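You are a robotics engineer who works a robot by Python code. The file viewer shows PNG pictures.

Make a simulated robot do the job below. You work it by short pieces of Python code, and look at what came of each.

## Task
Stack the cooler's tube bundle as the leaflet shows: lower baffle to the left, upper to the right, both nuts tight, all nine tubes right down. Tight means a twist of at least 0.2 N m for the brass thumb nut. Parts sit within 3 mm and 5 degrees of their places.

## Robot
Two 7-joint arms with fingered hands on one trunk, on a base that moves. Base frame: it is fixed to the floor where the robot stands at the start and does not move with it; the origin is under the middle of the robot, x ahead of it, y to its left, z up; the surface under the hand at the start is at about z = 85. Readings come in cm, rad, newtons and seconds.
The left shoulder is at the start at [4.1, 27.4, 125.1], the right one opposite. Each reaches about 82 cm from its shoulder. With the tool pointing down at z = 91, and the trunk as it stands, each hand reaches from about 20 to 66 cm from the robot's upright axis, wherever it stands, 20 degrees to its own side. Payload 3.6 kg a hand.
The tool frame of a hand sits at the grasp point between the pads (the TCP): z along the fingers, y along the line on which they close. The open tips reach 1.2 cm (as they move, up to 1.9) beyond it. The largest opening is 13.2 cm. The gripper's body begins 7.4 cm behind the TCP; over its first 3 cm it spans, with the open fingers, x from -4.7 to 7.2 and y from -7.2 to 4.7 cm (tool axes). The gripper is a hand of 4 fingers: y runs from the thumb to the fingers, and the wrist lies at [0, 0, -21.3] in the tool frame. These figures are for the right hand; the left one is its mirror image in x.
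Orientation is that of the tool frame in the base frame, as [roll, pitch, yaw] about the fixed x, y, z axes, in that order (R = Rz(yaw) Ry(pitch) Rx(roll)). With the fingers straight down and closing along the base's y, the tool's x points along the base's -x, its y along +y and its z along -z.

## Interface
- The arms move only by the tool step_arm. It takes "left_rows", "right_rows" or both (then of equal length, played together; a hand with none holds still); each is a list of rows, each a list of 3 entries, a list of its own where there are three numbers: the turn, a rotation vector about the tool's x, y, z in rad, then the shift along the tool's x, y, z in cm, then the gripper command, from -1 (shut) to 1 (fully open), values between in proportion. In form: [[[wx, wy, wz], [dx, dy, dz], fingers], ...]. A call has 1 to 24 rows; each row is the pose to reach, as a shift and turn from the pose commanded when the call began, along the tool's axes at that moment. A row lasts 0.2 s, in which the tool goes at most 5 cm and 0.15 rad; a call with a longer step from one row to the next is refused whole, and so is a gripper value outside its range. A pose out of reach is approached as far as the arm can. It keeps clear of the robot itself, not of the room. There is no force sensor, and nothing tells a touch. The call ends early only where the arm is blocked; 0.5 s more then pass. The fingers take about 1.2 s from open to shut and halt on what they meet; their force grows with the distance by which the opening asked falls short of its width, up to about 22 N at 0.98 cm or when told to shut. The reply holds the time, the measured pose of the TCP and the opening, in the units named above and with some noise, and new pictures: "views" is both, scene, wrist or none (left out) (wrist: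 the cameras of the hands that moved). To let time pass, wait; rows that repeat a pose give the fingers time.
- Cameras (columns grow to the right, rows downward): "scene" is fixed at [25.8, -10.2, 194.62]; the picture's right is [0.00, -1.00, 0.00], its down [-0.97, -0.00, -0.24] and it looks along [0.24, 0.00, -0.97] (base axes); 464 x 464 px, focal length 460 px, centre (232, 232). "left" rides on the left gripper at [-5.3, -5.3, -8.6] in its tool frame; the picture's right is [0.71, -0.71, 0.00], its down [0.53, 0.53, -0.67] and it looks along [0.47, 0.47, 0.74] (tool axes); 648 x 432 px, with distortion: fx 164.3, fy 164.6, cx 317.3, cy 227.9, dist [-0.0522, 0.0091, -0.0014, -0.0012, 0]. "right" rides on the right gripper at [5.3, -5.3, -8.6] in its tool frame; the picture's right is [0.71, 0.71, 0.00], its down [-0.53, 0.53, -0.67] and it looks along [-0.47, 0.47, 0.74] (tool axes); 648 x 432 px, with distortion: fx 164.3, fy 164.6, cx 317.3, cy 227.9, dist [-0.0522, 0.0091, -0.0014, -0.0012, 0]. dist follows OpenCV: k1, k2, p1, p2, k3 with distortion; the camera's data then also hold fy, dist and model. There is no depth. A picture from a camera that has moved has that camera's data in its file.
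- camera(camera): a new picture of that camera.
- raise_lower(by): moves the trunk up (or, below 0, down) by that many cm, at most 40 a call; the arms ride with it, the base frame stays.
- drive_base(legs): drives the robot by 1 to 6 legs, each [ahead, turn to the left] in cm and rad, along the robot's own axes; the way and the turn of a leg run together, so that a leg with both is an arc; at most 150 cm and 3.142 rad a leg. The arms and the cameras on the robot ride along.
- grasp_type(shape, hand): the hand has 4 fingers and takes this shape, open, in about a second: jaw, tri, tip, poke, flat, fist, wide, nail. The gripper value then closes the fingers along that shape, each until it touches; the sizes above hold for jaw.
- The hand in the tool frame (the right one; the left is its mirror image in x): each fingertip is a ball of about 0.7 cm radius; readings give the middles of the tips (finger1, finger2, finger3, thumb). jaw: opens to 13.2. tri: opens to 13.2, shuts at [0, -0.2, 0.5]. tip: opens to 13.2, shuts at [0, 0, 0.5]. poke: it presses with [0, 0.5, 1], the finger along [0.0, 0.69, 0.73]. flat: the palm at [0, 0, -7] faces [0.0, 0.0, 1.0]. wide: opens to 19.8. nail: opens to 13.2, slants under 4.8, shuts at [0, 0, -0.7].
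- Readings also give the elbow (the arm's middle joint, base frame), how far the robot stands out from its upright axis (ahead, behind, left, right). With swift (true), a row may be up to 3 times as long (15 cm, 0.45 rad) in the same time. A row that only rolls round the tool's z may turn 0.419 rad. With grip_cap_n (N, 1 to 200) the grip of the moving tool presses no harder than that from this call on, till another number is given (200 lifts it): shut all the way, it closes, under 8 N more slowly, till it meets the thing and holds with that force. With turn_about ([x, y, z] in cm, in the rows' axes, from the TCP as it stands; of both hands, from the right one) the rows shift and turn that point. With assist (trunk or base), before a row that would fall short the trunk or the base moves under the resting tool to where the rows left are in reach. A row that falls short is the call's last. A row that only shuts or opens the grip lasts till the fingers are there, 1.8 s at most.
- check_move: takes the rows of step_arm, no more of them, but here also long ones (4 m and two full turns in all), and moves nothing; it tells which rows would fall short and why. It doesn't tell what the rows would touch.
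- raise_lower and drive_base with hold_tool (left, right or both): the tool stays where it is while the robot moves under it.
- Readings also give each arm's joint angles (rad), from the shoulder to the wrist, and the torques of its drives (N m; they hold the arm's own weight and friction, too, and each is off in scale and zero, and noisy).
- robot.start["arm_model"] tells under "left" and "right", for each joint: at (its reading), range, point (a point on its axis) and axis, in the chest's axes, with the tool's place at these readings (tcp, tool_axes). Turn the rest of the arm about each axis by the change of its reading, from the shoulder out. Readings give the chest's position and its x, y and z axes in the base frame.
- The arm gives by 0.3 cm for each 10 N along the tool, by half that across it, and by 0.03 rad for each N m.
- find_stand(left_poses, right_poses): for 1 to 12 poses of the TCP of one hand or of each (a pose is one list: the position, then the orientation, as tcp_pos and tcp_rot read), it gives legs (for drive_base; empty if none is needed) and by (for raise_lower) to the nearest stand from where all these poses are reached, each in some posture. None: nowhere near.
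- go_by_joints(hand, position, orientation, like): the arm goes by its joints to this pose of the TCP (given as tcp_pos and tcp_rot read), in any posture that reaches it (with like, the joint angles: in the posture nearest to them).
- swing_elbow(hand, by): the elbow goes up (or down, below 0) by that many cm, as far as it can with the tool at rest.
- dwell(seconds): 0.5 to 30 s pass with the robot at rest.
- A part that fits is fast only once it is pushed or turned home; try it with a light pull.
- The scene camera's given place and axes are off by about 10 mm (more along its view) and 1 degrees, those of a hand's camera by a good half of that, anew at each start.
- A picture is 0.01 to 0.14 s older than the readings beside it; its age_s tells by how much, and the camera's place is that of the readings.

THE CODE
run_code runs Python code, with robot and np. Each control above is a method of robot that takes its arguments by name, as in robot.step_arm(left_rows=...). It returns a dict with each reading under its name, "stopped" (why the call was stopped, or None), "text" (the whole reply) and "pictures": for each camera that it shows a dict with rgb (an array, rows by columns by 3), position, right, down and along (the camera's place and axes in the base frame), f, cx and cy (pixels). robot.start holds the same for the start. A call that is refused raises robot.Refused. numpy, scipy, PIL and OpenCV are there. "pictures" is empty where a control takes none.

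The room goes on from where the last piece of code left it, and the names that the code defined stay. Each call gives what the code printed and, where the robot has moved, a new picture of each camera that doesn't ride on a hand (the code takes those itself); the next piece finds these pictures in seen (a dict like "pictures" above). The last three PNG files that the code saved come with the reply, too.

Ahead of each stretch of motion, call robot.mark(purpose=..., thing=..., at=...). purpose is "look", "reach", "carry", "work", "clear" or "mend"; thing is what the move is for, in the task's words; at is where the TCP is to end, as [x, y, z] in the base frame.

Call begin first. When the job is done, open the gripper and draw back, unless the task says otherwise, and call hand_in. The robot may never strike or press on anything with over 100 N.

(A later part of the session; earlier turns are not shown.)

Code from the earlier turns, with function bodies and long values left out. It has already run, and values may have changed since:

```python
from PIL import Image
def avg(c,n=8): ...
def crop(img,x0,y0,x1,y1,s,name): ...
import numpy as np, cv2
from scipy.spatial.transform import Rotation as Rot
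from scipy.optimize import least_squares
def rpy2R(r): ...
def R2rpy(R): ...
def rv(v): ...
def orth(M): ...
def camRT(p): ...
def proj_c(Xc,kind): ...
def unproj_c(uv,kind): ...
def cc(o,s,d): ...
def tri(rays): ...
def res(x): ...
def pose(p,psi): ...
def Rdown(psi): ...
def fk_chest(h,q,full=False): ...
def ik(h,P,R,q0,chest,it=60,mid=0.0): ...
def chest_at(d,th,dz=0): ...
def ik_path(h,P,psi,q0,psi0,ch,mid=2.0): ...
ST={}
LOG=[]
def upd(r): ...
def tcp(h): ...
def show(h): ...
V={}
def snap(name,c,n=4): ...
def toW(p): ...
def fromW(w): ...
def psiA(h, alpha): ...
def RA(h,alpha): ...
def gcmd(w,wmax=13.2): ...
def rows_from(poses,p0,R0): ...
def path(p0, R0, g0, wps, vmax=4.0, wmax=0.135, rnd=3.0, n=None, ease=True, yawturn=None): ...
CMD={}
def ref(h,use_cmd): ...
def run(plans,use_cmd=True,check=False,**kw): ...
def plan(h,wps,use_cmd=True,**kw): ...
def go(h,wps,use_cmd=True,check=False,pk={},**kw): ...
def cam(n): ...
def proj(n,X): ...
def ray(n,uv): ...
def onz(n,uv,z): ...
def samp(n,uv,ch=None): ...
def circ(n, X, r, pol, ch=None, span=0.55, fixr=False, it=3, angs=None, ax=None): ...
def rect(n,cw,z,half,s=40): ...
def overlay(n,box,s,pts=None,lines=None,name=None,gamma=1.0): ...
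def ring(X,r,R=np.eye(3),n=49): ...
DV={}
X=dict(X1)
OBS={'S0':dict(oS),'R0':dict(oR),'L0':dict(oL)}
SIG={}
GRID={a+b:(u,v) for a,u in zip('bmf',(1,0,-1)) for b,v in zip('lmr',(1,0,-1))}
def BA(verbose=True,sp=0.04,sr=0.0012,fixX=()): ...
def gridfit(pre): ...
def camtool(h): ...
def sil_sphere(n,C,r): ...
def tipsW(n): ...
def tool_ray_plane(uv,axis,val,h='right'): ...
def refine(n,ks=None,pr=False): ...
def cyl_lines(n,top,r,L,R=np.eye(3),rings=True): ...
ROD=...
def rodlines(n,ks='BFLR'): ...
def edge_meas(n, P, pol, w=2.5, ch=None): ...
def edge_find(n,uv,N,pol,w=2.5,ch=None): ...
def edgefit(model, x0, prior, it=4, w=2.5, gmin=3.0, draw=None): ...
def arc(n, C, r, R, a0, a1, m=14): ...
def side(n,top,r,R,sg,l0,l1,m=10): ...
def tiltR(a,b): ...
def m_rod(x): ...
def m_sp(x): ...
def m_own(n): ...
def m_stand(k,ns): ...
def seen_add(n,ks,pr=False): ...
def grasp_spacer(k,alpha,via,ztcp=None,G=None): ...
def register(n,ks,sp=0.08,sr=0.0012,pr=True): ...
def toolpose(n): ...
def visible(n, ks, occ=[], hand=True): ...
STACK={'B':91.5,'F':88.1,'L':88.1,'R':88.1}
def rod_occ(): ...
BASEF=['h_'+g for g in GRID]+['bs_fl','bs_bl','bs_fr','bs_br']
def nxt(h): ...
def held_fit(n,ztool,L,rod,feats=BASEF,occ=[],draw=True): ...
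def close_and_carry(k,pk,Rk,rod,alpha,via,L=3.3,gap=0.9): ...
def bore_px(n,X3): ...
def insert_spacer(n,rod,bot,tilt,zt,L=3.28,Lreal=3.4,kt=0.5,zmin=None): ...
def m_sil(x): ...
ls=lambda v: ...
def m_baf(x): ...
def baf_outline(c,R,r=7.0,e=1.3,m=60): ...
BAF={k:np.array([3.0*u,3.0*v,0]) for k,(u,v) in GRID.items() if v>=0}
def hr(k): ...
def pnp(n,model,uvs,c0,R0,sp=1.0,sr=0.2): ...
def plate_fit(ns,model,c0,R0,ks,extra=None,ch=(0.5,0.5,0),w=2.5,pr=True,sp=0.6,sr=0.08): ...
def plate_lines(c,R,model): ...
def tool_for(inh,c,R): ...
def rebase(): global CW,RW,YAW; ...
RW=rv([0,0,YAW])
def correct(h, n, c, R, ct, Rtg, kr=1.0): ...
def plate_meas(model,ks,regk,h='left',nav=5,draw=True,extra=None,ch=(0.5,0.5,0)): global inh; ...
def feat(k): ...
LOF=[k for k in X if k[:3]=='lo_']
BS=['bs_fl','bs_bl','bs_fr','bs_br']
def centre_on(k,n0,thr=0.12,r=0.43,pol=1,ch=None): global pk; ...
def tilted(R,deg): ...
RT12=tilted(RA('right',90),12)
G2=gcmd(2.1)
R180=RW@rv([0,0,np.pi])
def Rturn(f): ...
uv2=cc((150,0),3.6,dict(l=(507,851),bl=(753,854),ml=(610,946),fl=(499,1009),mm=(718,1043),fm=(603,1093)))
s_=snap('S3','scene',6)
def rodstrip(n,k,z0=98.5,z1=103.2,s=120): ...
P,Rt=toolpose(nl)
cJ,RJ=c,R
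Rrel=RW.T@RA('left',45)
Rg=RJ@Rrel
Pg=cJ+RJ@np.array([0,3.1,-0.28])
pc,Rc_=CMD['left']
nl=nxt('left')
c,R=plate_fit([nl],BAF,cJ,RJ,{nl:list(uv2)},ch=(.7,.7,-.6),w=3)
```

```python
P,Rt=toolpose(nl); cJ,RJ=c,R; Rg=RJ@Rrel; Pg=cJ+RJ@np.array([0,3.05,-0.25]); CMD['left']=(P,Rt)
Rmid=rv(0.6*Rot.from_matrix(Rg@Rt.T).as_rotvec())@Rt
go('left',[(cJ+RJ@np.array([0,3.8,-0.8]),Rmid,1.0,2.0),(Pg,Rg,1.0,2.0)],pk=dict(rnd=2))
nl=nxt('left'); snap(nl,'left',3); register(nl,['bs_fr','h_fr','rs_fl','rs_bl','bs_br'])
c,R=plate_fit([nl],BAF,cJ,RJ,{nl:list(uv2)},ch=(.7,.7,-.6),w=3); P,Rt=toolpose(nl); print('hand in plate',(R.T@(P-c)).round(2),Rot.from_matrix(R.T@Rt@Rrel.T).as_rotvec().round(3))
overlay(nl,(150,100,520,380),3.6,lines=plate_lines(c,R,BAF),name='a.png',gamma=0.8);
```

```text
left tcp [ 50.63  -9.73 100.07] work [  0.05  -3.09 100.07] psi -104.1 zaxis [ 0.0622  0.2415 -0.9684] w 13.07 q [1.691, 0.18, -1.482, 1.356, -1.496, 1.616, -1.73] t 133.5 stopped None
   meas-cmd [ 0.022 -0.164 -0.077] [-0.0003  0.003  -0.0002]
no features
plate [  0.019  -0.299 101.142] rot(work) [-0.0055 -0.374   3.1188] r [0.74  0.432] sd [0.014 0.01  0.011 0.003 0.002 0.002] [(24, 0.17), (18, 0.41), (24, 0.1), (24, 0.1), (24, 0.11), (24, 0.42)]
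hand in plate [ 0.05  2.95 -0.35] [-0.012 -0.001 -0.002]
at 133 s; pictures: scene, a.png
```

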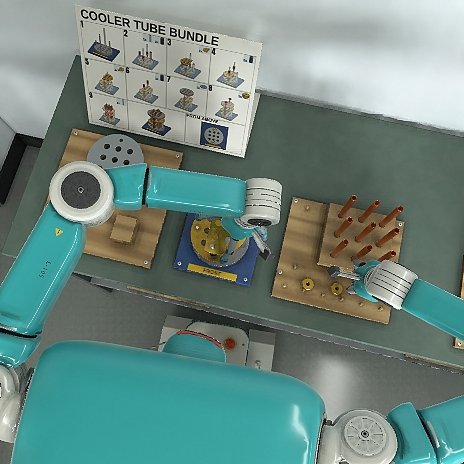

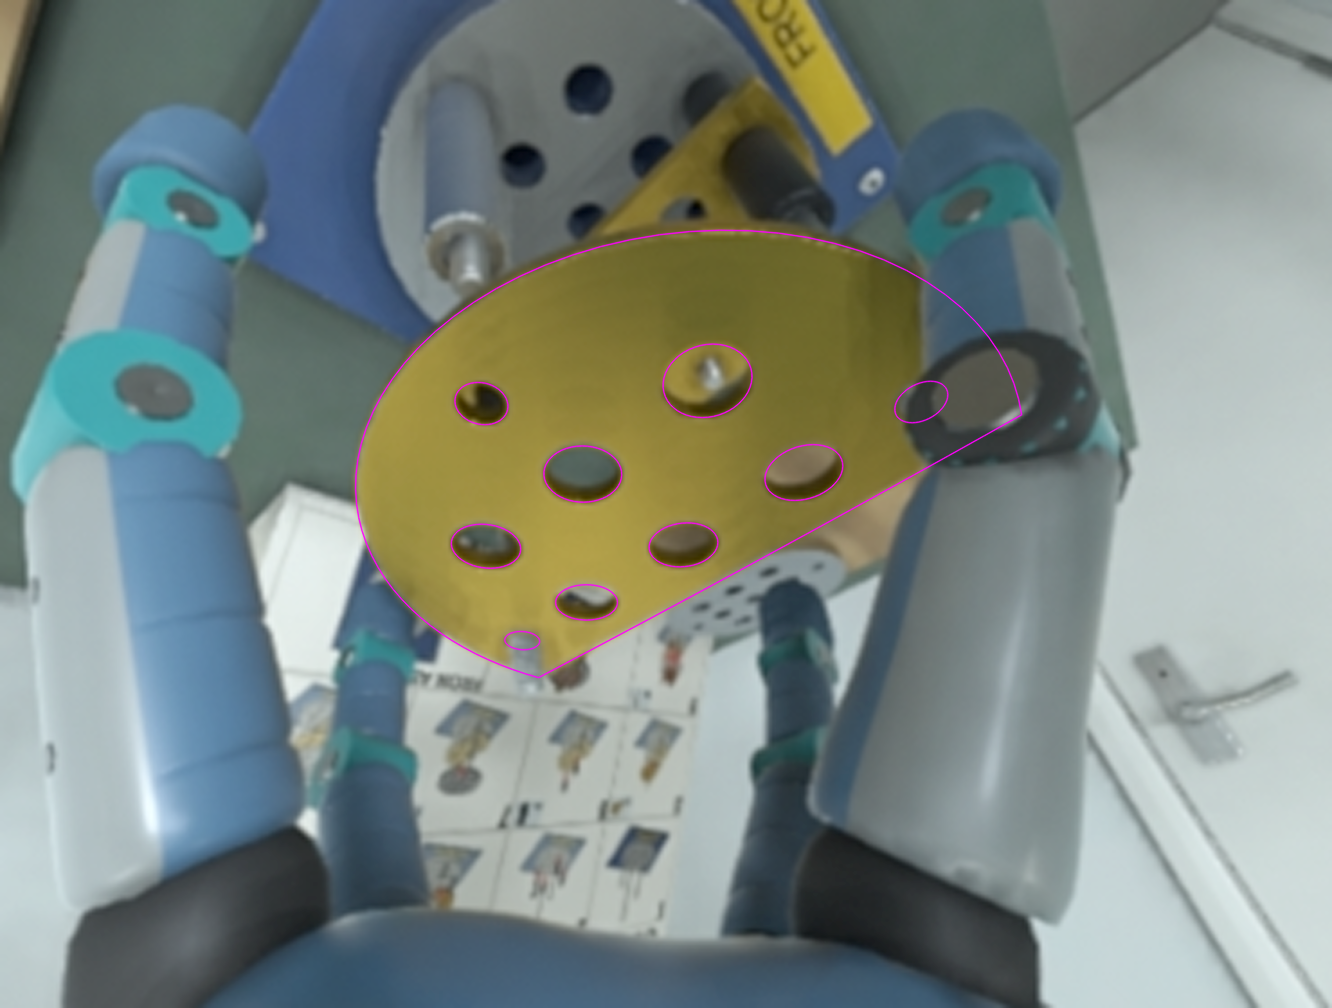

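```python
def register(n,ks,sp=0.12,sr=0.0012,pr=True,d0=None):
    DV[n]=np.zeros(6) if d0 is None else np.array(d0,float)
    for it,(dm,em) in enumerate(((7,1.0),(2.5,0.7),(1.5,0.7))):
        OBS[n]={}
        for k in ks:
            f=dict(feat(k)); 
            if it==0: f['span']=0.95
            c,r,rms,con=circ(n,X[k],**f); uv=proj(n,c)[0]; pxcm=np.linalg.norm(proj(n,c+[0.1,0,0])[0]-uv)*5+np.linalg.norm(proj(n,c+[0,0.1,0])[0]-uv)*5
            if np.linalg.norm(uv-proj(n,X[k])[0])<dm and rms*pxcm<em and abs(r/f['r']-1)<0.25: OBS[n][k]=tuple(uv); SIG[(n,k)]=0.15+rms*pxcm*0.6
        kk=list(OBS[n])
        if not kk: print(n,'no features'); return
        P=np.array([X[k] for k in kk]); uv=np.array([OBS[n][k] for k in kk]); sg=np.array([SIG[(n,k)] for k in kk])
        def f(d):
            DV[n]=d; return np.r_[d[:3]/sr,d[3:]/sp,((proj(n,P)-uv)/sg[:,None]).ravel()]
        s=least_squares(f,DV[n],loss='soft_l1',f_scale=1.5,x_scale=[sr]*3+[sp]*3); DV[n]=s.x
    e=np.linalg.norm(proj(n,P)-uv,axis=1)
    if pr: print(n,'reg',len(kk),'med %.2f max %.2f'%(np.median(e),e.max()),DV[n].round(3))
register(nl,['bs_fr','h_fr','h_mr','bs_fl','rs_bl'],d0=[0,0,0,0.07,0.25,0])
c,R=plate_fit([nl],BAF,cJ,RJ,{nl:list(uv2)},ch=(.7,.7,-.6),w=3); P,Rt=toolpose(nl); inh=(Rt.T@(c-P),Rt.T@R)
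pc,Rc_=CMD['left']
run({'left':[(pc,Rc_,-1.0)]},grip_cap_n=14); upd(robot.dwell(seconds=2.0)); print(ST['left_fingertips'],ST['left_gripper_width'])
n_=nxt('left'); snap(n_,'left',3); register(n_,['bs_fr','h_fr','h_mr','bs_fl','rs_bl'],d0=DV[nl]); nl=n_
c,R=plate_fit([nl],BAF,c,R,{nl:list(uv2)},ch=(.7,.7,-.6),w=3); P,Rt=toolpose(nl); print('hand in plate',(R.T@(P-c)).round(2),Rot.from_matrix(R.T@Rt@Rrel.T).as_rotvec().round(3))
print('tilt',(RW.T@Rot.from_matrix(R@R180.T).as_rotvec()).round(4)); inh=(Rt.T@(c-P),Rt.T@R)
overlay(nl,(150,100,520,380),3.6,lines=plate_lines(c,R,BAF),name='a.png',gamma=0.8);
```

```text
L54 reg 5 med 0.16 max 0.33 [0.001 0.    0.001 0.052 0.241 0.036]
plate [  0.009  -0.053 101.18 ] rot(work) [ 0.0046  0.3748 -3.1187] r [0.74  0.432] sd [0.014 0.01  0.011 0.003 0.002 0.002] [(24, 0.17), (18, 0.41), (24, 0.1), (24, 0.1), (24, 0.11), (24, 0.42)]
left tcp [ 50.6   -9.68 100.1 ] work [  0.01  -3.04 100.1 ] psi -104.1 zaxis [ 0.0622  0.2415 -0.9684] w 11.72 q [1.691, 0.182, -1.482, 1.356, -1.497, 1.616, -1.731] t 134.4 stopped None
   meas-cmd [-0.019 -0.122 -0.047] [-0.0003  0.003  -0.0002]
[[-4.14, 0.06, 0.55], [-0.01, 6.6, 0.64], [5.1, 0.04, 0.46], [0.02, -6.43, 0.49]] 9.79
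L55 reg 4 med 0.19 max 0.52 [0.001 0.    0.001 0.027 0.237 0.028]
plate [  0.043  -0.032 101.149] rot(work) [-0.0033  0.343  -3.122 ] r [0.737 0.434] sd [0.014 0.01  0.011 0.003 0.002 0.002] [(24, 0.16), (19, 0.54), (24, 0.13), (24, 0.09), (24, 0.1), (24, 0.41)]
hand in plate [ 0.13  3.01 -0.4 ] [-0.031  0.006 -0.002]
tilt [0.2189 0.0021 0.0008]
at 136 s; pictures: scene, a.png
```

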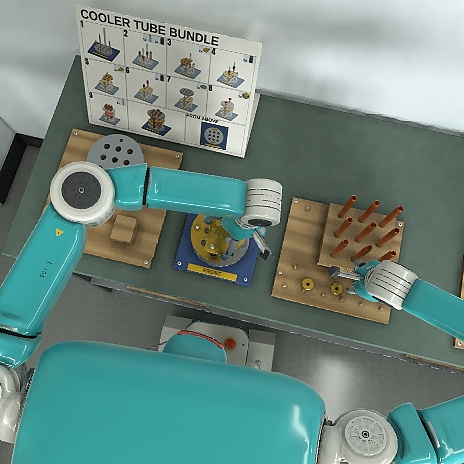

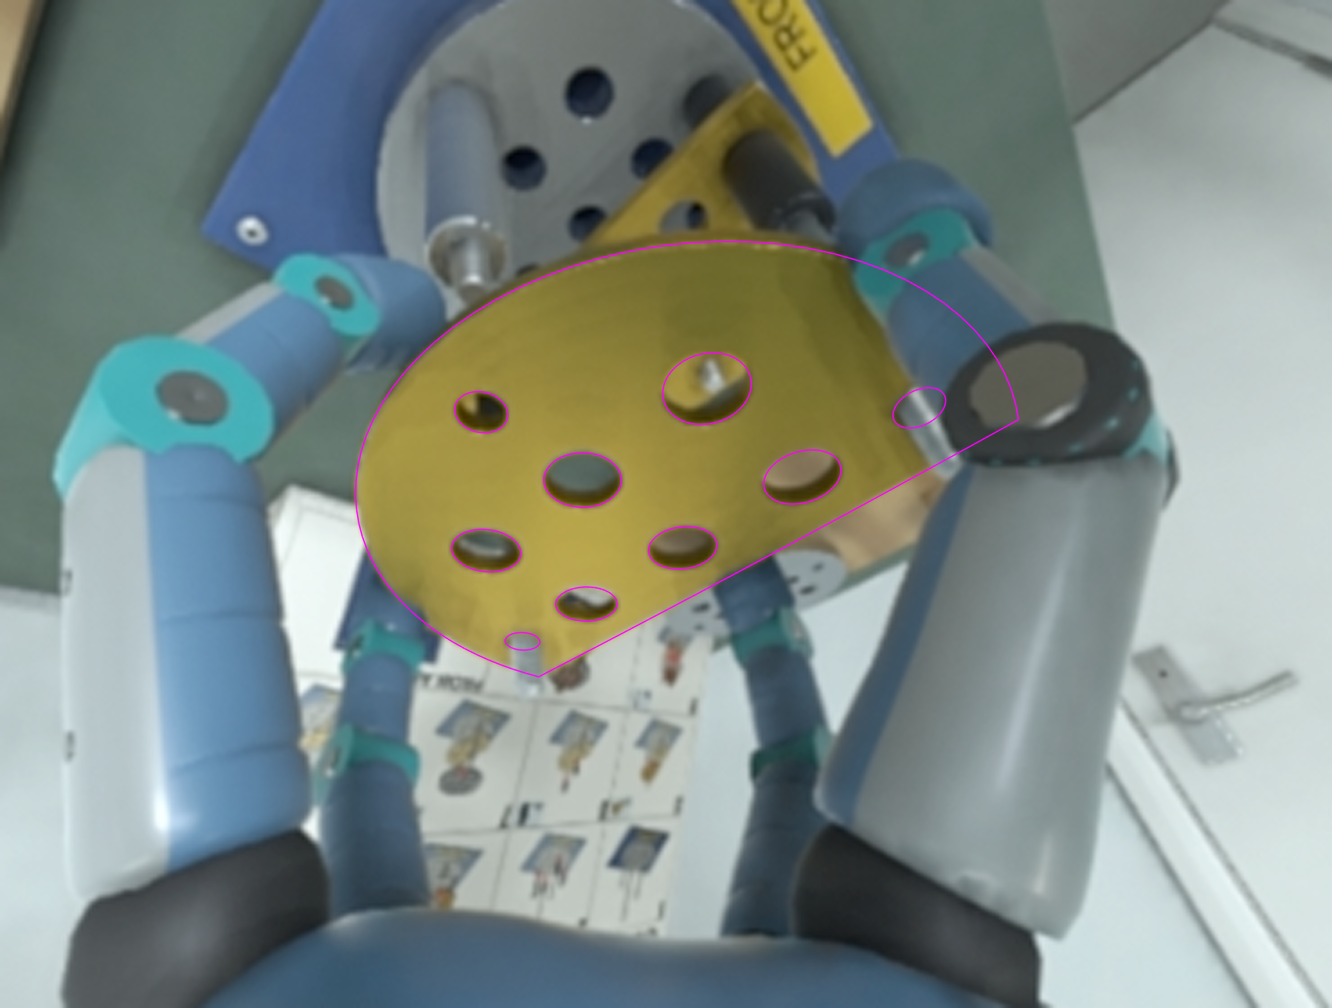

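```python
pc,Rc_=CMD['left']; piv=c+R@np.array([0,0,-0.25]); w_=Rot.from_matrix(R180@R.T).as_rotvec()
pl=[]
for s_ in(0.15,0.4,0.65,0.87,1.0):
    Rr=rv(w_*s_); pl.append((pc+(Rr-np.eye(3))@(P-piv)+RW@np.array([0,-0.2,0.35])*s_,Rr@Rc_,-1))
run({'left':pl}); print(ST['left_fingertips'],ST['left_joint torques'])
REGU=['bs_fr','bs_br','h_fr','h_mr','rs_fl','rs_bl']
uvk=['l','bl','ml','bm','fl','mm','fm']
nl,c,R=plate_meas(BAF,uvk,REGU,ch=(.7,.7,-.6)); P,Rt=toolpose(nl)
print('hand in plate',(R.T@(P-c)).round(2),'tilt',(RW.T@Rot.from_matrix(R@R180.T).as_rotvec()).round(4))
```

```text
left tcp [ 50.62  -9.82 101.04] work [  0.06  -3.18 101.04] psi -103.9 zaxis [ 0.0177  0.0276 -0.9995] w 9.54 q [1.63, 0.326, -1.407, 1.525, -1.524, 1.468, -1.703] t 138.0 stopped None
   meas-cmd [ 0.035  0.05  -0.108] [-0.0025 -0.0033  0.0033]
[[-3.7, 0.01, 0.47], [-0.06, 6.61, 0.61], [5.1, 0.04, 0.46], [0.06, -6.23, 0.55]] [15.94, 5.27, 7.74, -2.2, -0.62, -0.03, -0.17]
L56 reg 6 med 0.21 max 0.22 [0.    0.    0.    0.029 0.042 0.012]
plate [  0.036   0.015 101.309] rot(work) [ 0.0014 -0.1003 -3.1321] r [0.741 0.429] sd [0.011 0.007 0.01  0.002 0.002 0.002] [(24, 0.48), (21, 0.5), (24, 0.45), (24, 0.28), (24, 0.11), (24, 0.31), (24, 0.15)]
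   in-hand change [ 0.009  0.089 -0.095] [-0.0629  0.0029  0.003 ] tool [ -0.09  -3.09 101.01]
hand in plate [ 0.15  3.08 -0.5 ] tilt [-0.064  -0.0009  0.0079]
at 138 s; pictures: scene, a.png
```

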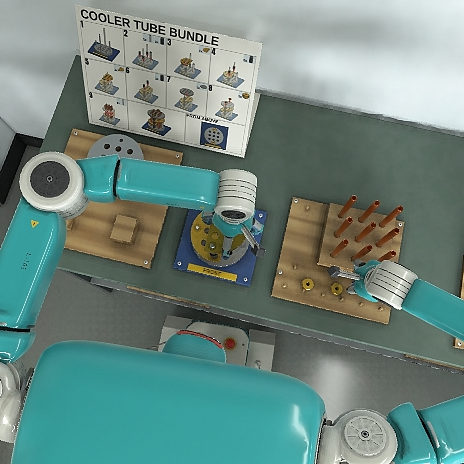

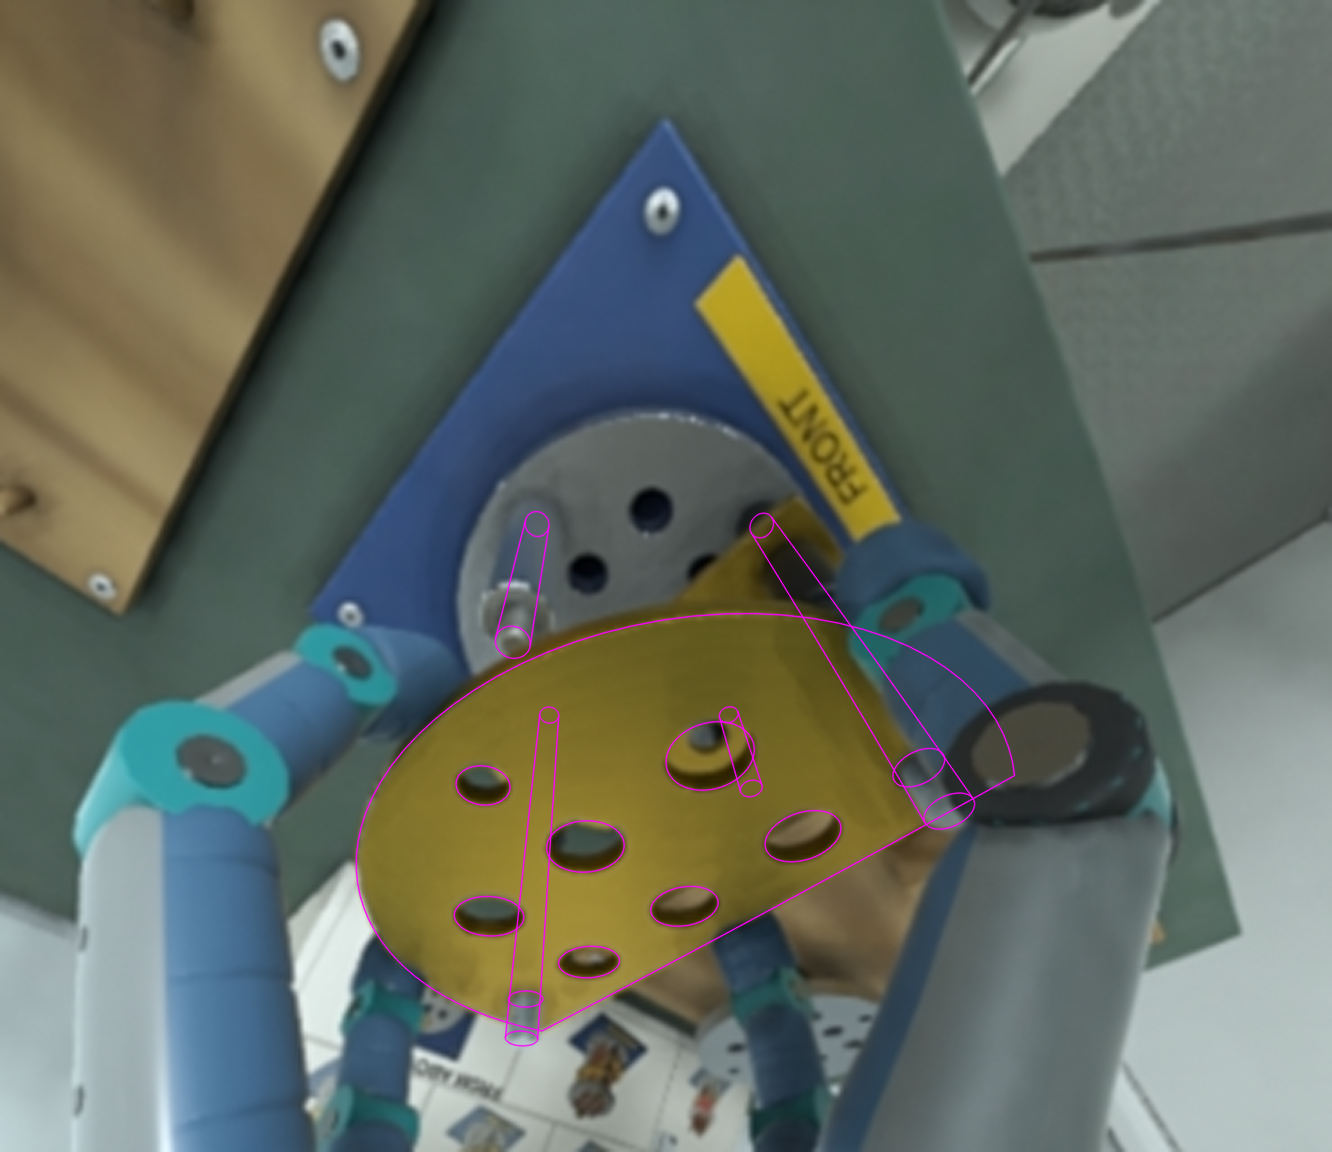

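```python
pc,Rc_=CMD['left']; Rr=RW@rv([0.015,0,-0.008])@RW.T; p1=pc+(Rr-np.eye(3))@(P-c)+RW@np.array([-0.03,0.0,0])
run({'left':[(p1+[0,0,-z],Rr@Rc_,-1) for z in(0.0,0.15,0.3,0.45,0.6,0.8)]}); print(ST['left_fingertips'],ST['left_joint torques'])
def upm(draw=False,reg=None):
    global nl,c,R,P,Rt
    nl,c,R=plate_meas(BAF,uvk,reg or REGU,ch=(.7,.7,-.6),nav=3,draw=draw); P,Rt=toolpose(nl)
    t=RW.T@Rot.from_matrix(R@R180.T).as_rotvec(); print('   hand in plate',(R.T@(P-c)).round(2),'tilt',t.round(4)); return t
t=upm()
```

```text
left tcp [ 50.42 -10.   100.61] work [ -0.09  -3.4  100.61] psi -104.3 zaxis [ 0.0253  0.0441 -0.9987] w 9.51 q [1.632, 0.311, -1.417, 1.511, -1.529, 1.475, -1.71] t 139.7 stopped None
   meas-cmd [-0.061 -0.179  0.309] [ 0.0005 -0.0064  0.0031]
[[-3.74, -0.03, 0.52], [-0.06, 6.61, 0.61], [5.1, 0.04, 0.46], [0.06, -6.23, 0.55]] [14.06, 3.88, 5.61, -2.36, -0.72, -0.22, -0.23]
L57 reg 6 med 0.17 max 0.34 [ 0.     0.001  0.    -0.099  0.03   0.022]
plate [  0.049  -0.049 101.07 ] rot(work) [0.0061 0.0455 3.1412] r [0.739 0.428] sd [0.011 0.007 0.01  0.002 0.002 0.002] [(24, 0.57), (20, 0.43), (24, 0.5), (24, 0.31), (24, 0.12), (24, 0.31), (24, 0.16)]
   in-hand change [-0.011  0.01   0.14 ] [0.0169 0.0063 0.0007] tool [ -0.09  -3.16 100.57]
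   hand in plate [ 0.14  3.09 -0.59] tilt [-0.029   0.0039 -0.0001]
at 140 s; pictures: scene
```

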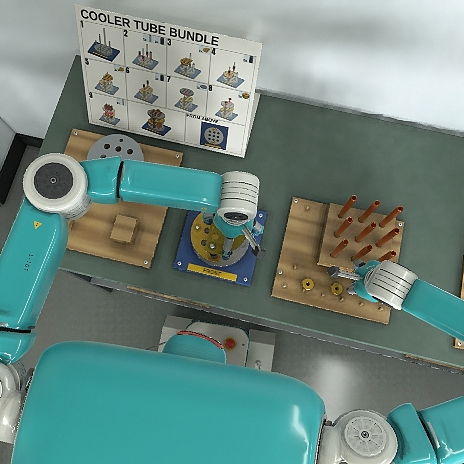

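```python
robot.mark(purpose='work',thing='upper baffle (ease it over the step on the rods)',at=fromW([0,-3.1,99.5]).round(1).tolist())
pc,Rc_=CMD['left']; c0=pc+RW@np.array([-0.07,0.10,0.0])
pl=[(c0+[0,0,0.35],Rc_,-1)]
for i in range(12):
    a=2*np.pi*i/6; r_=0.05+0.09*i/11
    pl.append((c0+RW@np.array([r_*np.cos(a),r_*np.sin(a),0.2-0.015*i]),Rc_,-1))
pl.append((c0+[0,0,-0.1],Rc_,-1))
run({'left':pl}); print(ST['left_fingertips'],ST['left_joint torques'])
t=upm()
```

```text
left tcp [ 50.58  -9.94 100.05] work [  0.05  -3.3  100.05] psi -104.4 zaxis [ 0.0219  0.0388 -0.999 ] w 9.44 q [1.623, 0.312, -1.422, 1.517, -1.536, 1.464, -1.709] t 143.0 stopped None
   meas-cmd [ 0.15  -0.182 -0.151] [-0.0055 -0.0043  0.0022]
[[-3.74, -0.03, 0.52], [-0.06, 6.61, 0.61], [5.1, 0.04, 0.46], [0.06, -6.23, 0.55]] [15.53, 4.64, 7.12, -2.29, -0.6, 0.08, -0.23]
L58 reg 6 med 0.26 max 0.59 [ 0.     0.001 -0.    -0.072  0.07   0.026]
plate [  0.01    0.013 100.487] rot(work) [-0.0074  0.0822  3.1375] r [0.739 0.438] sd [0.01  0.007 0.009 0.002 0.002 0.002] [(23, 0.14), (20, 0.71), (21, 0.43), (24, 0.24), (24, 0.14), (24, 0.26), (24, 0.15)]
   in-hand change [ 0.017 -0.001 -0.099] [-0.0194 -0.0072 -0.0024] tool [ -0.15  -3.09 100.1 ]
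   hand in plate [ 0.15  3.08 -0.55] tilt [-0.0524 -0.0047 -0.003 ]
at 143 s; pictures: scene
```

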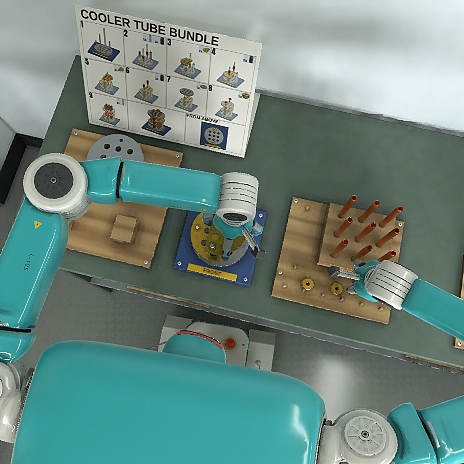

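```python
robot.mark(purpose='carry',thing='upper baffle down onto its spacers',at=fromW([0,-3.1,95.4]).round(1).tolist())
pc,Rc_=CMD['left']; piv=c+R@np.array([0,0,-0.25]); pl=[]
for s_,z in((0.3,0.3),(0.6,0.8),(0.9,1.4),(1,2.0),(1,2.6),(1,3.0)):
    Rr=RW@rv([0.045*s_,0,0])@RW.T; pl.append((pc+(Rr-np.eye(3))@(P-piv)+[0,0,-z],Rr@Rc_,-1))
run({'left':pl}); print(ST['left_fingertips'],ST['left_joint torques'])
t=upm(draw=True,reg=['bs_fr','bs_br','h_fr','rs_fl','rs_bl'])
print('apex hole bottom',toW(c+R@(BAF['l']-[0,0,0.5])).round(3))
```

```text
left tcp [50.49 -9.76 97.  ] work [-0.08 -3.15 97.  ] psi -104.5 zaxis [ 0.0337  0.0841 -0.9959] w 9.43 q [1.593, 0.26, -1.477, 1.47, -1.573, 1.456, -1.712] t 144.7 stopped None
   meas-cmd [ 0.019 -0.038 -0.062] [-0.0035 -0.0048  0.    ]
[[-3.74, -0.03, 0.52], [-0.06, 6.61, 0.61], [5.1, 0.04, 0.46], [0.06, -6.23, 0.55]] [15.69, 4.64, 7.32, -1.41, -0.24, 0.12, -0.23]
L59 reg 4 med 0.16 max 0.67 [ 0.     0.     0.    -0.014 -0.076 -0.054]
plate [ 0.048  0.036 97.497] rot(work) [0.005  0.0176 3.1402] r [0.736 0.427] sd [0.011 0.008 0.01  0.002 0.002 0.002] [(24, 0.54), (18, 0.35), (24, 0.26), (20, 0.4), (24, 0.15), (24, 0.23), (24, 0.16)]
   in-hand change [-0.007 -0.004  0.003] [-0.0059  0.0034  0.0039] tool [-0.11 -3.05 96.96]
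   hand in plate [ 0.15  3.08 -0.57] tilt [-0.0112  0.0032 -0.0014]
apex hole bottom [ 0.039 -5.37  97.057]
at 145 s; pictures: scene, a.png
```

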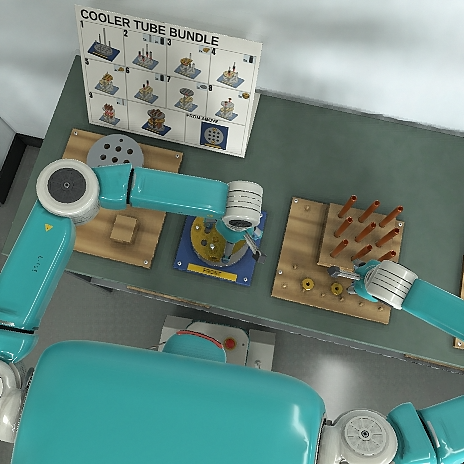

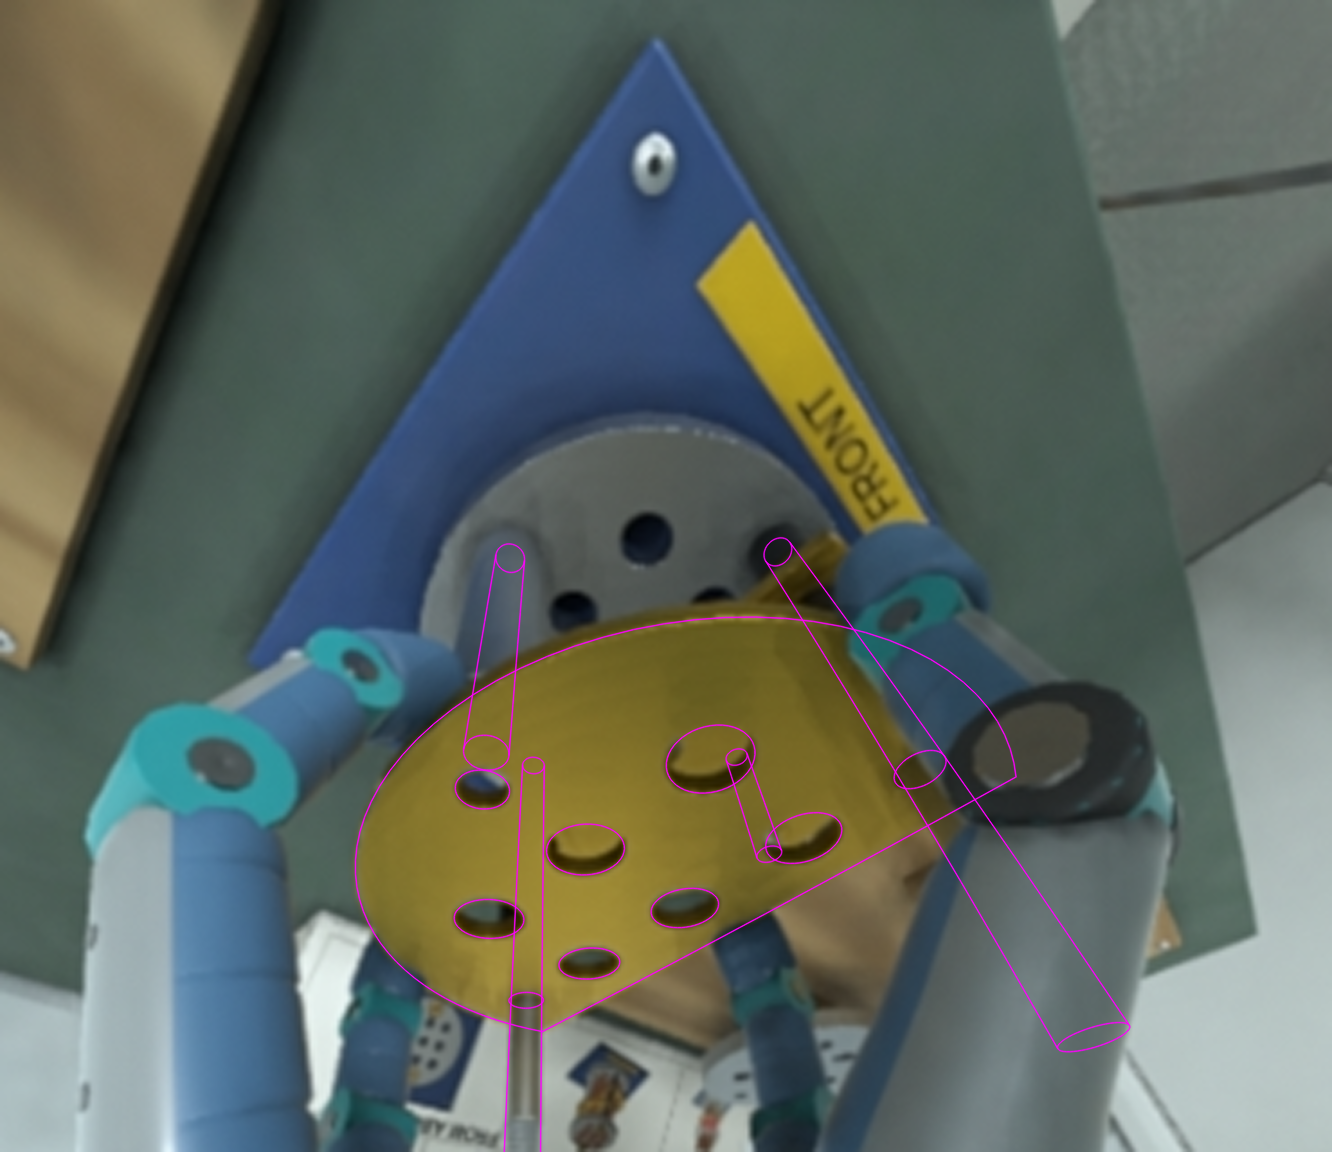

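```python
pc,Rc_=CMD['left']
run({'left':[(pc+[0,0,-z],Rc_,-1) for z in(0.3,0.6,0.95,1.3,1.6,1.7)]}); print(ST['left_fingertips'],ST['left_joint torques'])
uvk=['bl','ml','bm','fl','mm','fm']
t=upm(reg=['bs_fr','h_fr','rs_fl','rs_bl'])
if c[2]<96.25 and abs(t[0])<0.08:
    robot.mark(purpose='clear',thing='upper baffle',at=(CMD['left'][0]+[0,0,10]).round(1).tolist())
    run({'left':[(*CMD['left'],1.0)]}); print(ST['left_fingertips'])
    t=upm(draw=True,reg=['bs_fr','h_fr','rs_fl','rs_bl'])
```

```text
left tcp [50.51 -9.75 95.42] work [-0.06 -3.13 95.42] psi -104.4 zaxis [ 0.034   0.0861 -0.9957] w 9.43 q [1.571, 0.246, -1.496, 1.452, -1.593, 1.435, -1.714] t 146.4 stopped None
   meas-cmd [ 0.036 -0.024  0.058] [-0.0015 -0.0048  0.002 ]
[[-3.74, -0.03, 0.52], [0.04, 6.52, 0.64], [5.1, 0.04, 0.46], [0.06, -6.23, 0.55]] [15.44, 4.46, 6.51, -1.85, -0.77, 0.1, -0.23]
L60 reg 3 med 0.20 max 0.28 [ 0.     0.    -0.     0.02   0.179  0.179]
plate [ 0.024  0.046 95.955] rot(work) [ 0.0004 -0.0072 -3.1412] r [0.743 0.45 ] sd [0.013 0.011 0.013 0.002 0.002 0.002] [(24, 0.18), (24, 0.14), (22, 0.16), (24, 0.2), (21, 0.13), (24, 0.19)]
   in-hand change [-0.02  -0.     0.034] [ 0.0046 -0.0014  0.0003] tool [-0.11 -3.03 95.38]
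   hand in plate [ 0.13  3.08 -0.59] tilt [-0.0046 -0.0003  0.0004]
left tcp [50.52 -9.81 95.33] work [-0.04 -3.19 95.33] psi -104.5 zaxis [ 0.0337  0.0841 -0.9959] w 13.25 q [1.573, 0.248, -1.496, 1.452, -1.593, 1.435, -1.717] t 147.9 stopped None
   meas-cmd [ 0.06  -0.079 -0.032] [-0.0035 -0.0048  0.    ]
[[-7.29, 0.01, 0.53], [0.05, 7.26, 0.53], [7.26, -0.05, 0.52], [0.0, -7.36, 0.43]]
L61 reg 3 med 0.28 max 0.36 [ 0.     0.001 -0.     0.013  0.037  0.049]
plate [ 0.021  0.047 95.961] rot(work) [-0.0003 -0.0066 -3.1399] r [0.743 0.45 ] sd [0.014 0.011 0.013 0.002 0.002 0.002] [(24, 0.19), (24, 0.14), (22, 0.22), (24, 0.18), (22, 0.27), (24, 0.18)]
   in-hand change [-0.093 -0.013 -0.033] [0.0019 0.0012 0.0042] tool [-0.03 -3.02 95.43]
   hand in plate [ 0.05  3.07 -0.55] tilt [-0.0042  0.0002  0.0017]
at 148 s; pictures: scene, a.png
```

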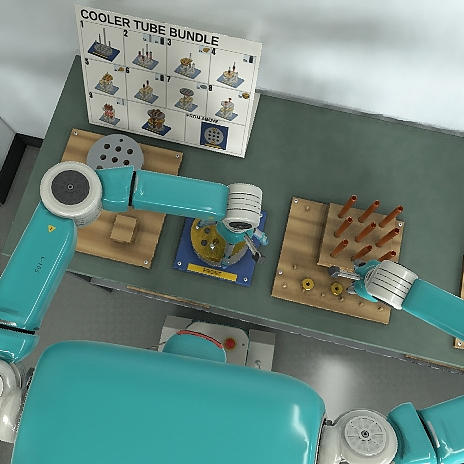

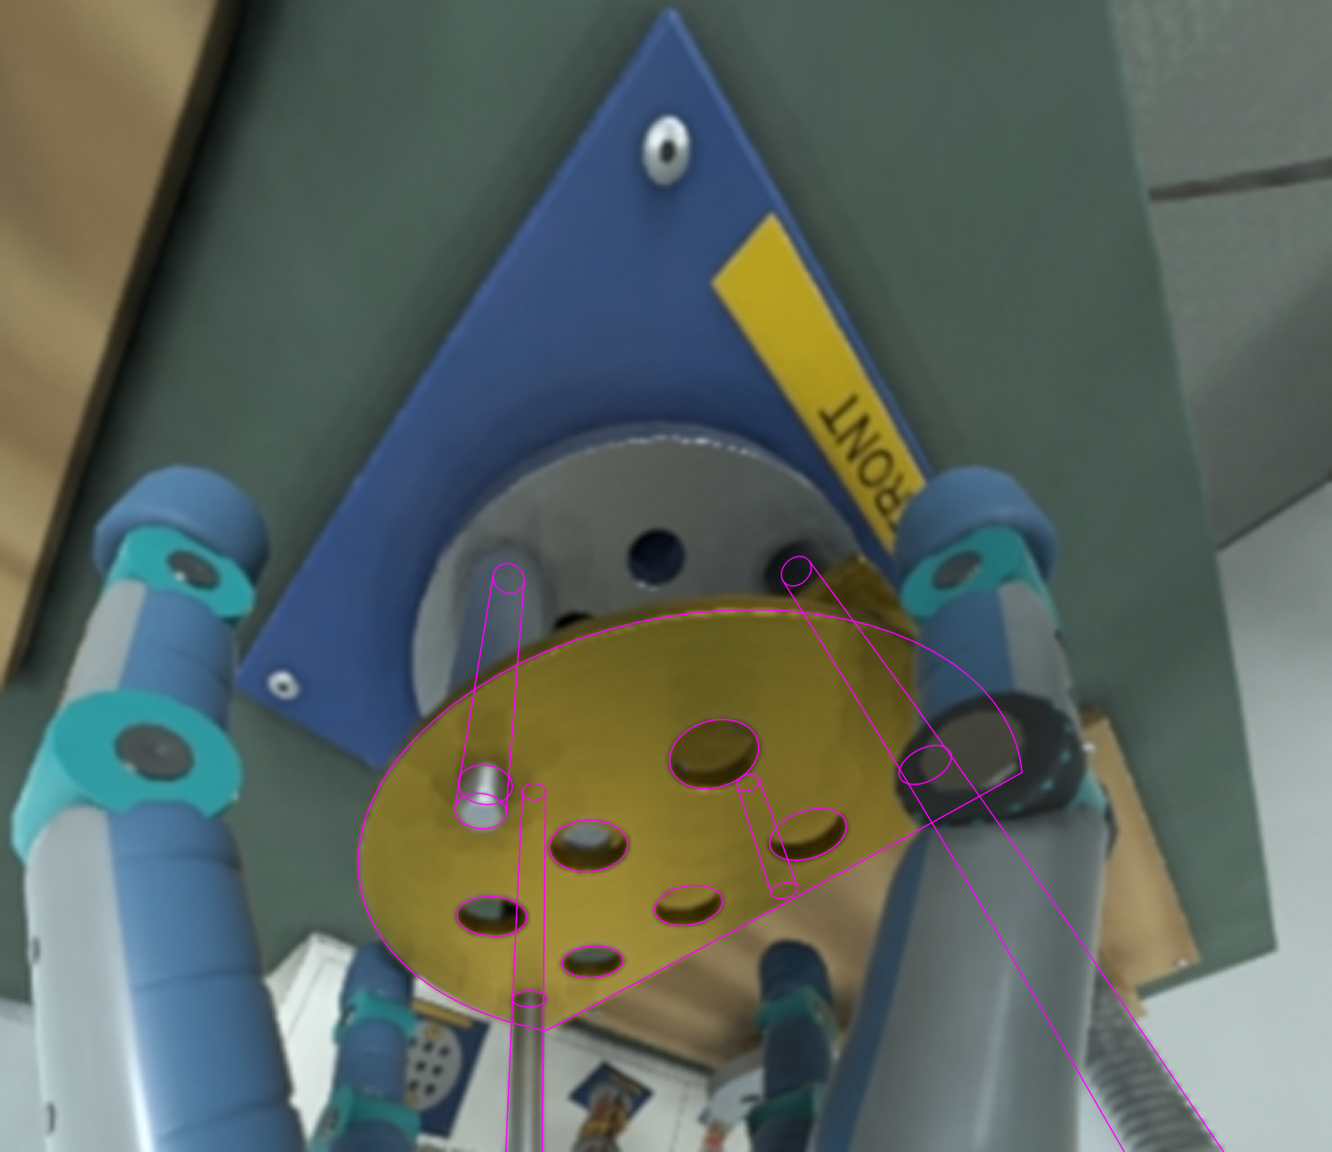

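```python
for g in GRID:
    if GRID[g][1]>=0: X['up_'+g]=c+R@BAF[g]
UPF=[k for k in X if k[:3]=='up_']
for k in 'BFR': STACK[k]=95.96
nr=nxt('right'); snap(nr,'right',6); register(nr,['n2']); register('R40',['n2'])
def m_k5(x):
    t5=fromW([x[0],x[1],89.73]); t6=fromW([x[2],x[3],89.73]); I=np.eye(3); b5=t5-[0,0,3.3]; b6=t6-[0,0,3.3]
    return [(nr,arc(nr,b5,0.87,I,-80,80),b5,1,None),(nr,*side(nr,t5,0.87,I,1,1,3),1,None),('R40',arc('R40',b5,0.87,I,-80,60),b5,1,None),('R40',*side('R40',t5,0.87,I,1,1,3),1,None),
      ('R40',arc('R40',t6,0.43,I,0,345,24),t6,1,None),('R40',*side('R40',t6,0.87,I,-1,0.3,3),1,None)]
x,sd,info=edgefit(m_k5,np.r_[toW(X['k5'])[:2],toW(X['k6'])[:2]],[.15]*4,w=2); print(x.round(3),sd.round(3),info,toW(X['k5']),toW(X['k6']))
X['k5']=fromW([x[0],x[1],89.73]); X['k6']=fromW([x[2],x[3],89.73])
P,Rt=toolpose(nr); print(toW(P),RW.T@Rt[:,2])
print('edge',[toW(p).round(2) for p in onz(nr,[(120+660/2.8,12/2.8),(120+622/2.8,500/2.8)],89.33)],[toW(p).round(2) for p in onz(nr,[(120+608/2.8,68/2.8),(120+588/2.8,490/2.8)],86.35)])
overlay(nr,(270,150,370,260),9,lines=cyl_lines(nr,X['k5'],0.87,3.3)+cyl_lines(nr,X['k6'],0.87,3.3),gamma=0.6,name='a.png');
```

```text
R62 no features
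R40 no features
[ -2.581 -34.311  -2.38  -38.623] [0.009 0.01  0.01  0.012] [('R62', 11, 0.96), ('R62', 5, 1.19), ('R40', 14, 0.27), ('R40', 7, 0.83), ('R40', 24, 0.59), ('R40', 6, 1.1)] [ -2.65748366 -34.35774309  89.7265737 ] [ -2.49589234 -38.59462773  89.72833249]
[ -2.85617259 -34.13702854  92.65192139] [ 0.20686431  0.00075872 -0.97836935]
edge [array([ -0.64, -24.04,  89.33]), array([ -0.47, -32.71,  89.33])] [array([ -0.64, -24.07,  86.35]), array([ -0.63, -33.68,  86.35])]
at 148 s; pictures: a.png
```

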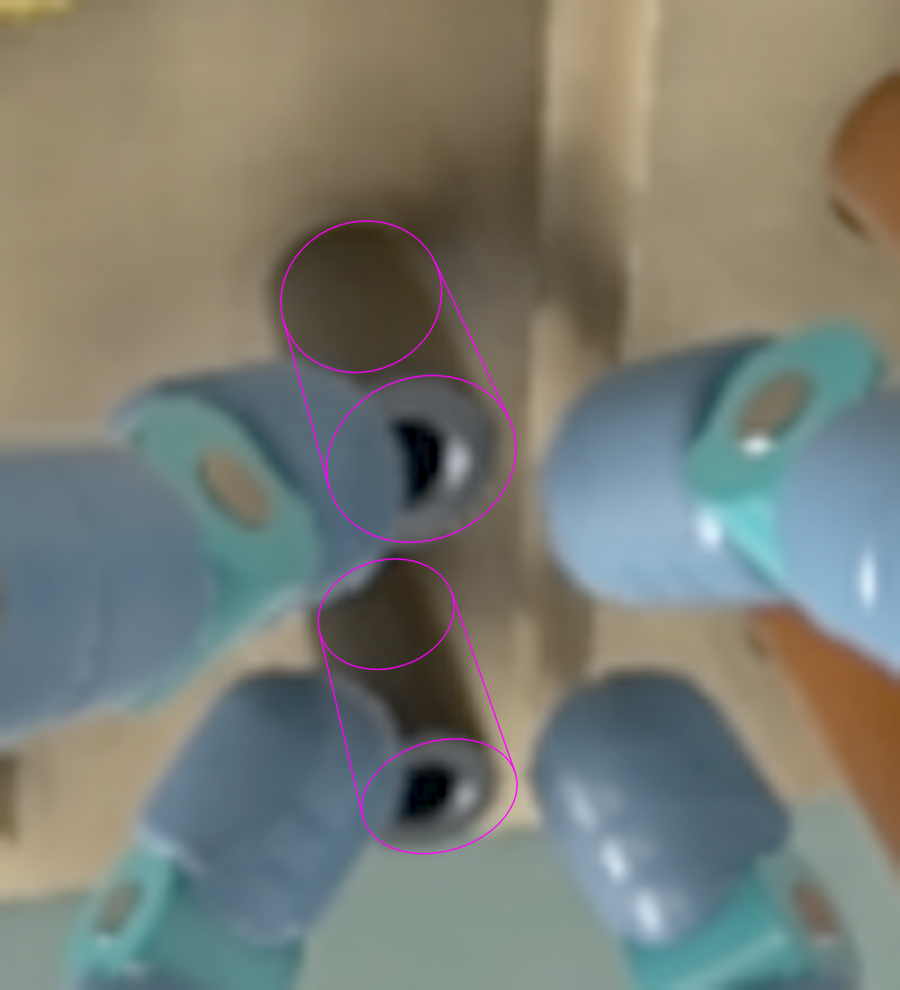

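```python
_feat2=feat
def feat(k):
    if k in('n1','n2'): return dict(r=0.41,pol=1,ch=(.5,.5,0))
    return _feat2(k)
def m_k(x):
    t5=fromW([x[0],x[1],89.73]); t6=fromW([x[2],x[3],89.73]); I=np.eye(3); b5=t5-[0,0,3.3]
    return [(nr,arc(nr,b5,0.87,I,-70,70),b5,1,None),(nr,ring(t5,0.43,RW)[[42,44,46,0,2,4,6]],t5,1,None),(nr,ring(t6,0.43,RW)[[38,40,42,44,46,0,2,4,6,8,10]],t6,1,None)]
DV[nr]=np.zeros(6)
x,sd,info=edgefit(m_k,[-2.73,-34.33,-2.58,-38.6],[.15]*4,w=1.5); print(x.round(3),info)
k5=fromW([x[0],x[1],89.73]); X['k5']=k5; X['k6']=fromW([x[2],x[3],89.73])
Pr,Rr_=toolpose(nr); CMD['right']=(Pr,Rr_)
pk=np.r_[k5[:2],89.12]-0.5*RT12[:,2]+RW@[-0.05,0,0]
plR=plan('right',[(pk+[0,0,1.2],RT12,G2,2),(pk,RT12,G2,2.5)],rnd=2)
cp,_,yp=gridfit('p_'); CMD['left']=(P_,R_)=toolpose(nl)
plL=plan('left',[(P_+[0,0,3],R_,1.0,2),(np.r_[P_[:2],105.5],RA('left',-135),1.0),(fromW([8,22,106]),RA('left',-100),1.0),(cp+[0,0,9],RA('left',-90),1.0)])
plR=[(Pr,Rr_,G2)]*(len(plL)-len(plR))+plR
robot.mark(purpose='reach',thing='black spacer (left hand: top sheet)',at=pk.round(1).tolist())
run({'left':plL,'right':plR})
print(ST['right_fingertips'])
n0=nxt('right'); snap(n0,'right',4); nl=nxt('left'); snap(nl,'left',4)
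c_,r_,rms,con=circ(n0,k5,0.43,1,span=0.9); X['k5']=c_; P,Rt=toolpose(n0); print('spacer top - tip centre',(RW.T@(c_-P-0.5*Rt[:,2])).round(2),r_,rms)
overlay(n0,(240,140,400,290),7,lines=cyl_lines(n0,c_,0.87,3.3),gamma=0.6,name='a.png');
overlay(nl,(0,0,648,432),2,lines=[ring(cp,6.8)],name='b.png');
```

```text
[ -2.762 -34.305  -2.609 -38.467] [('R62', 14, 0.13), ('R62', 7, 0.23), ('R62', 11, 0.13)]
left tcp [70.58 19.26 99.72] work [12.43 29.85 99.72] psi -59.1 zaxis [ 0.002  -0.0023 -1.    ] w 13.25 q [1.421, 0.937, -1.401, 1.311, -1.477, 1.421, -1.784] t 151.2 stopped None
   meas-cmd [-0.082 -0.097  0.105] [-0.0017 -0.0025 -0.0031]
right tcp [ 40.26 -39.48  89.73] work [ -2.85 -34.46  89.73] psi -148.5 zaxis [ 0.1999 -0.0488 -0.9786] w 2.09 q [0.927, 1.414, -1.351, 2.293, -2.121, 1.141, -1.047] t 151.2 stopped None
   meas-cmd [ 0.063 -0.153  0.121] [ 0.0014  0.0022 -0.0029]
[[1.72, -0.05, 0.54], [-0.06, 1.82, 0.48], [-1.67, 0.06, 0.5], [-0.02, -1.65, 0.61]]
spacer top - tip centre [0.01 0.07 0.42] 0.5797277614434596 0.1656506511613607
at 151 s; pictures: scene, a.png, b.png
```

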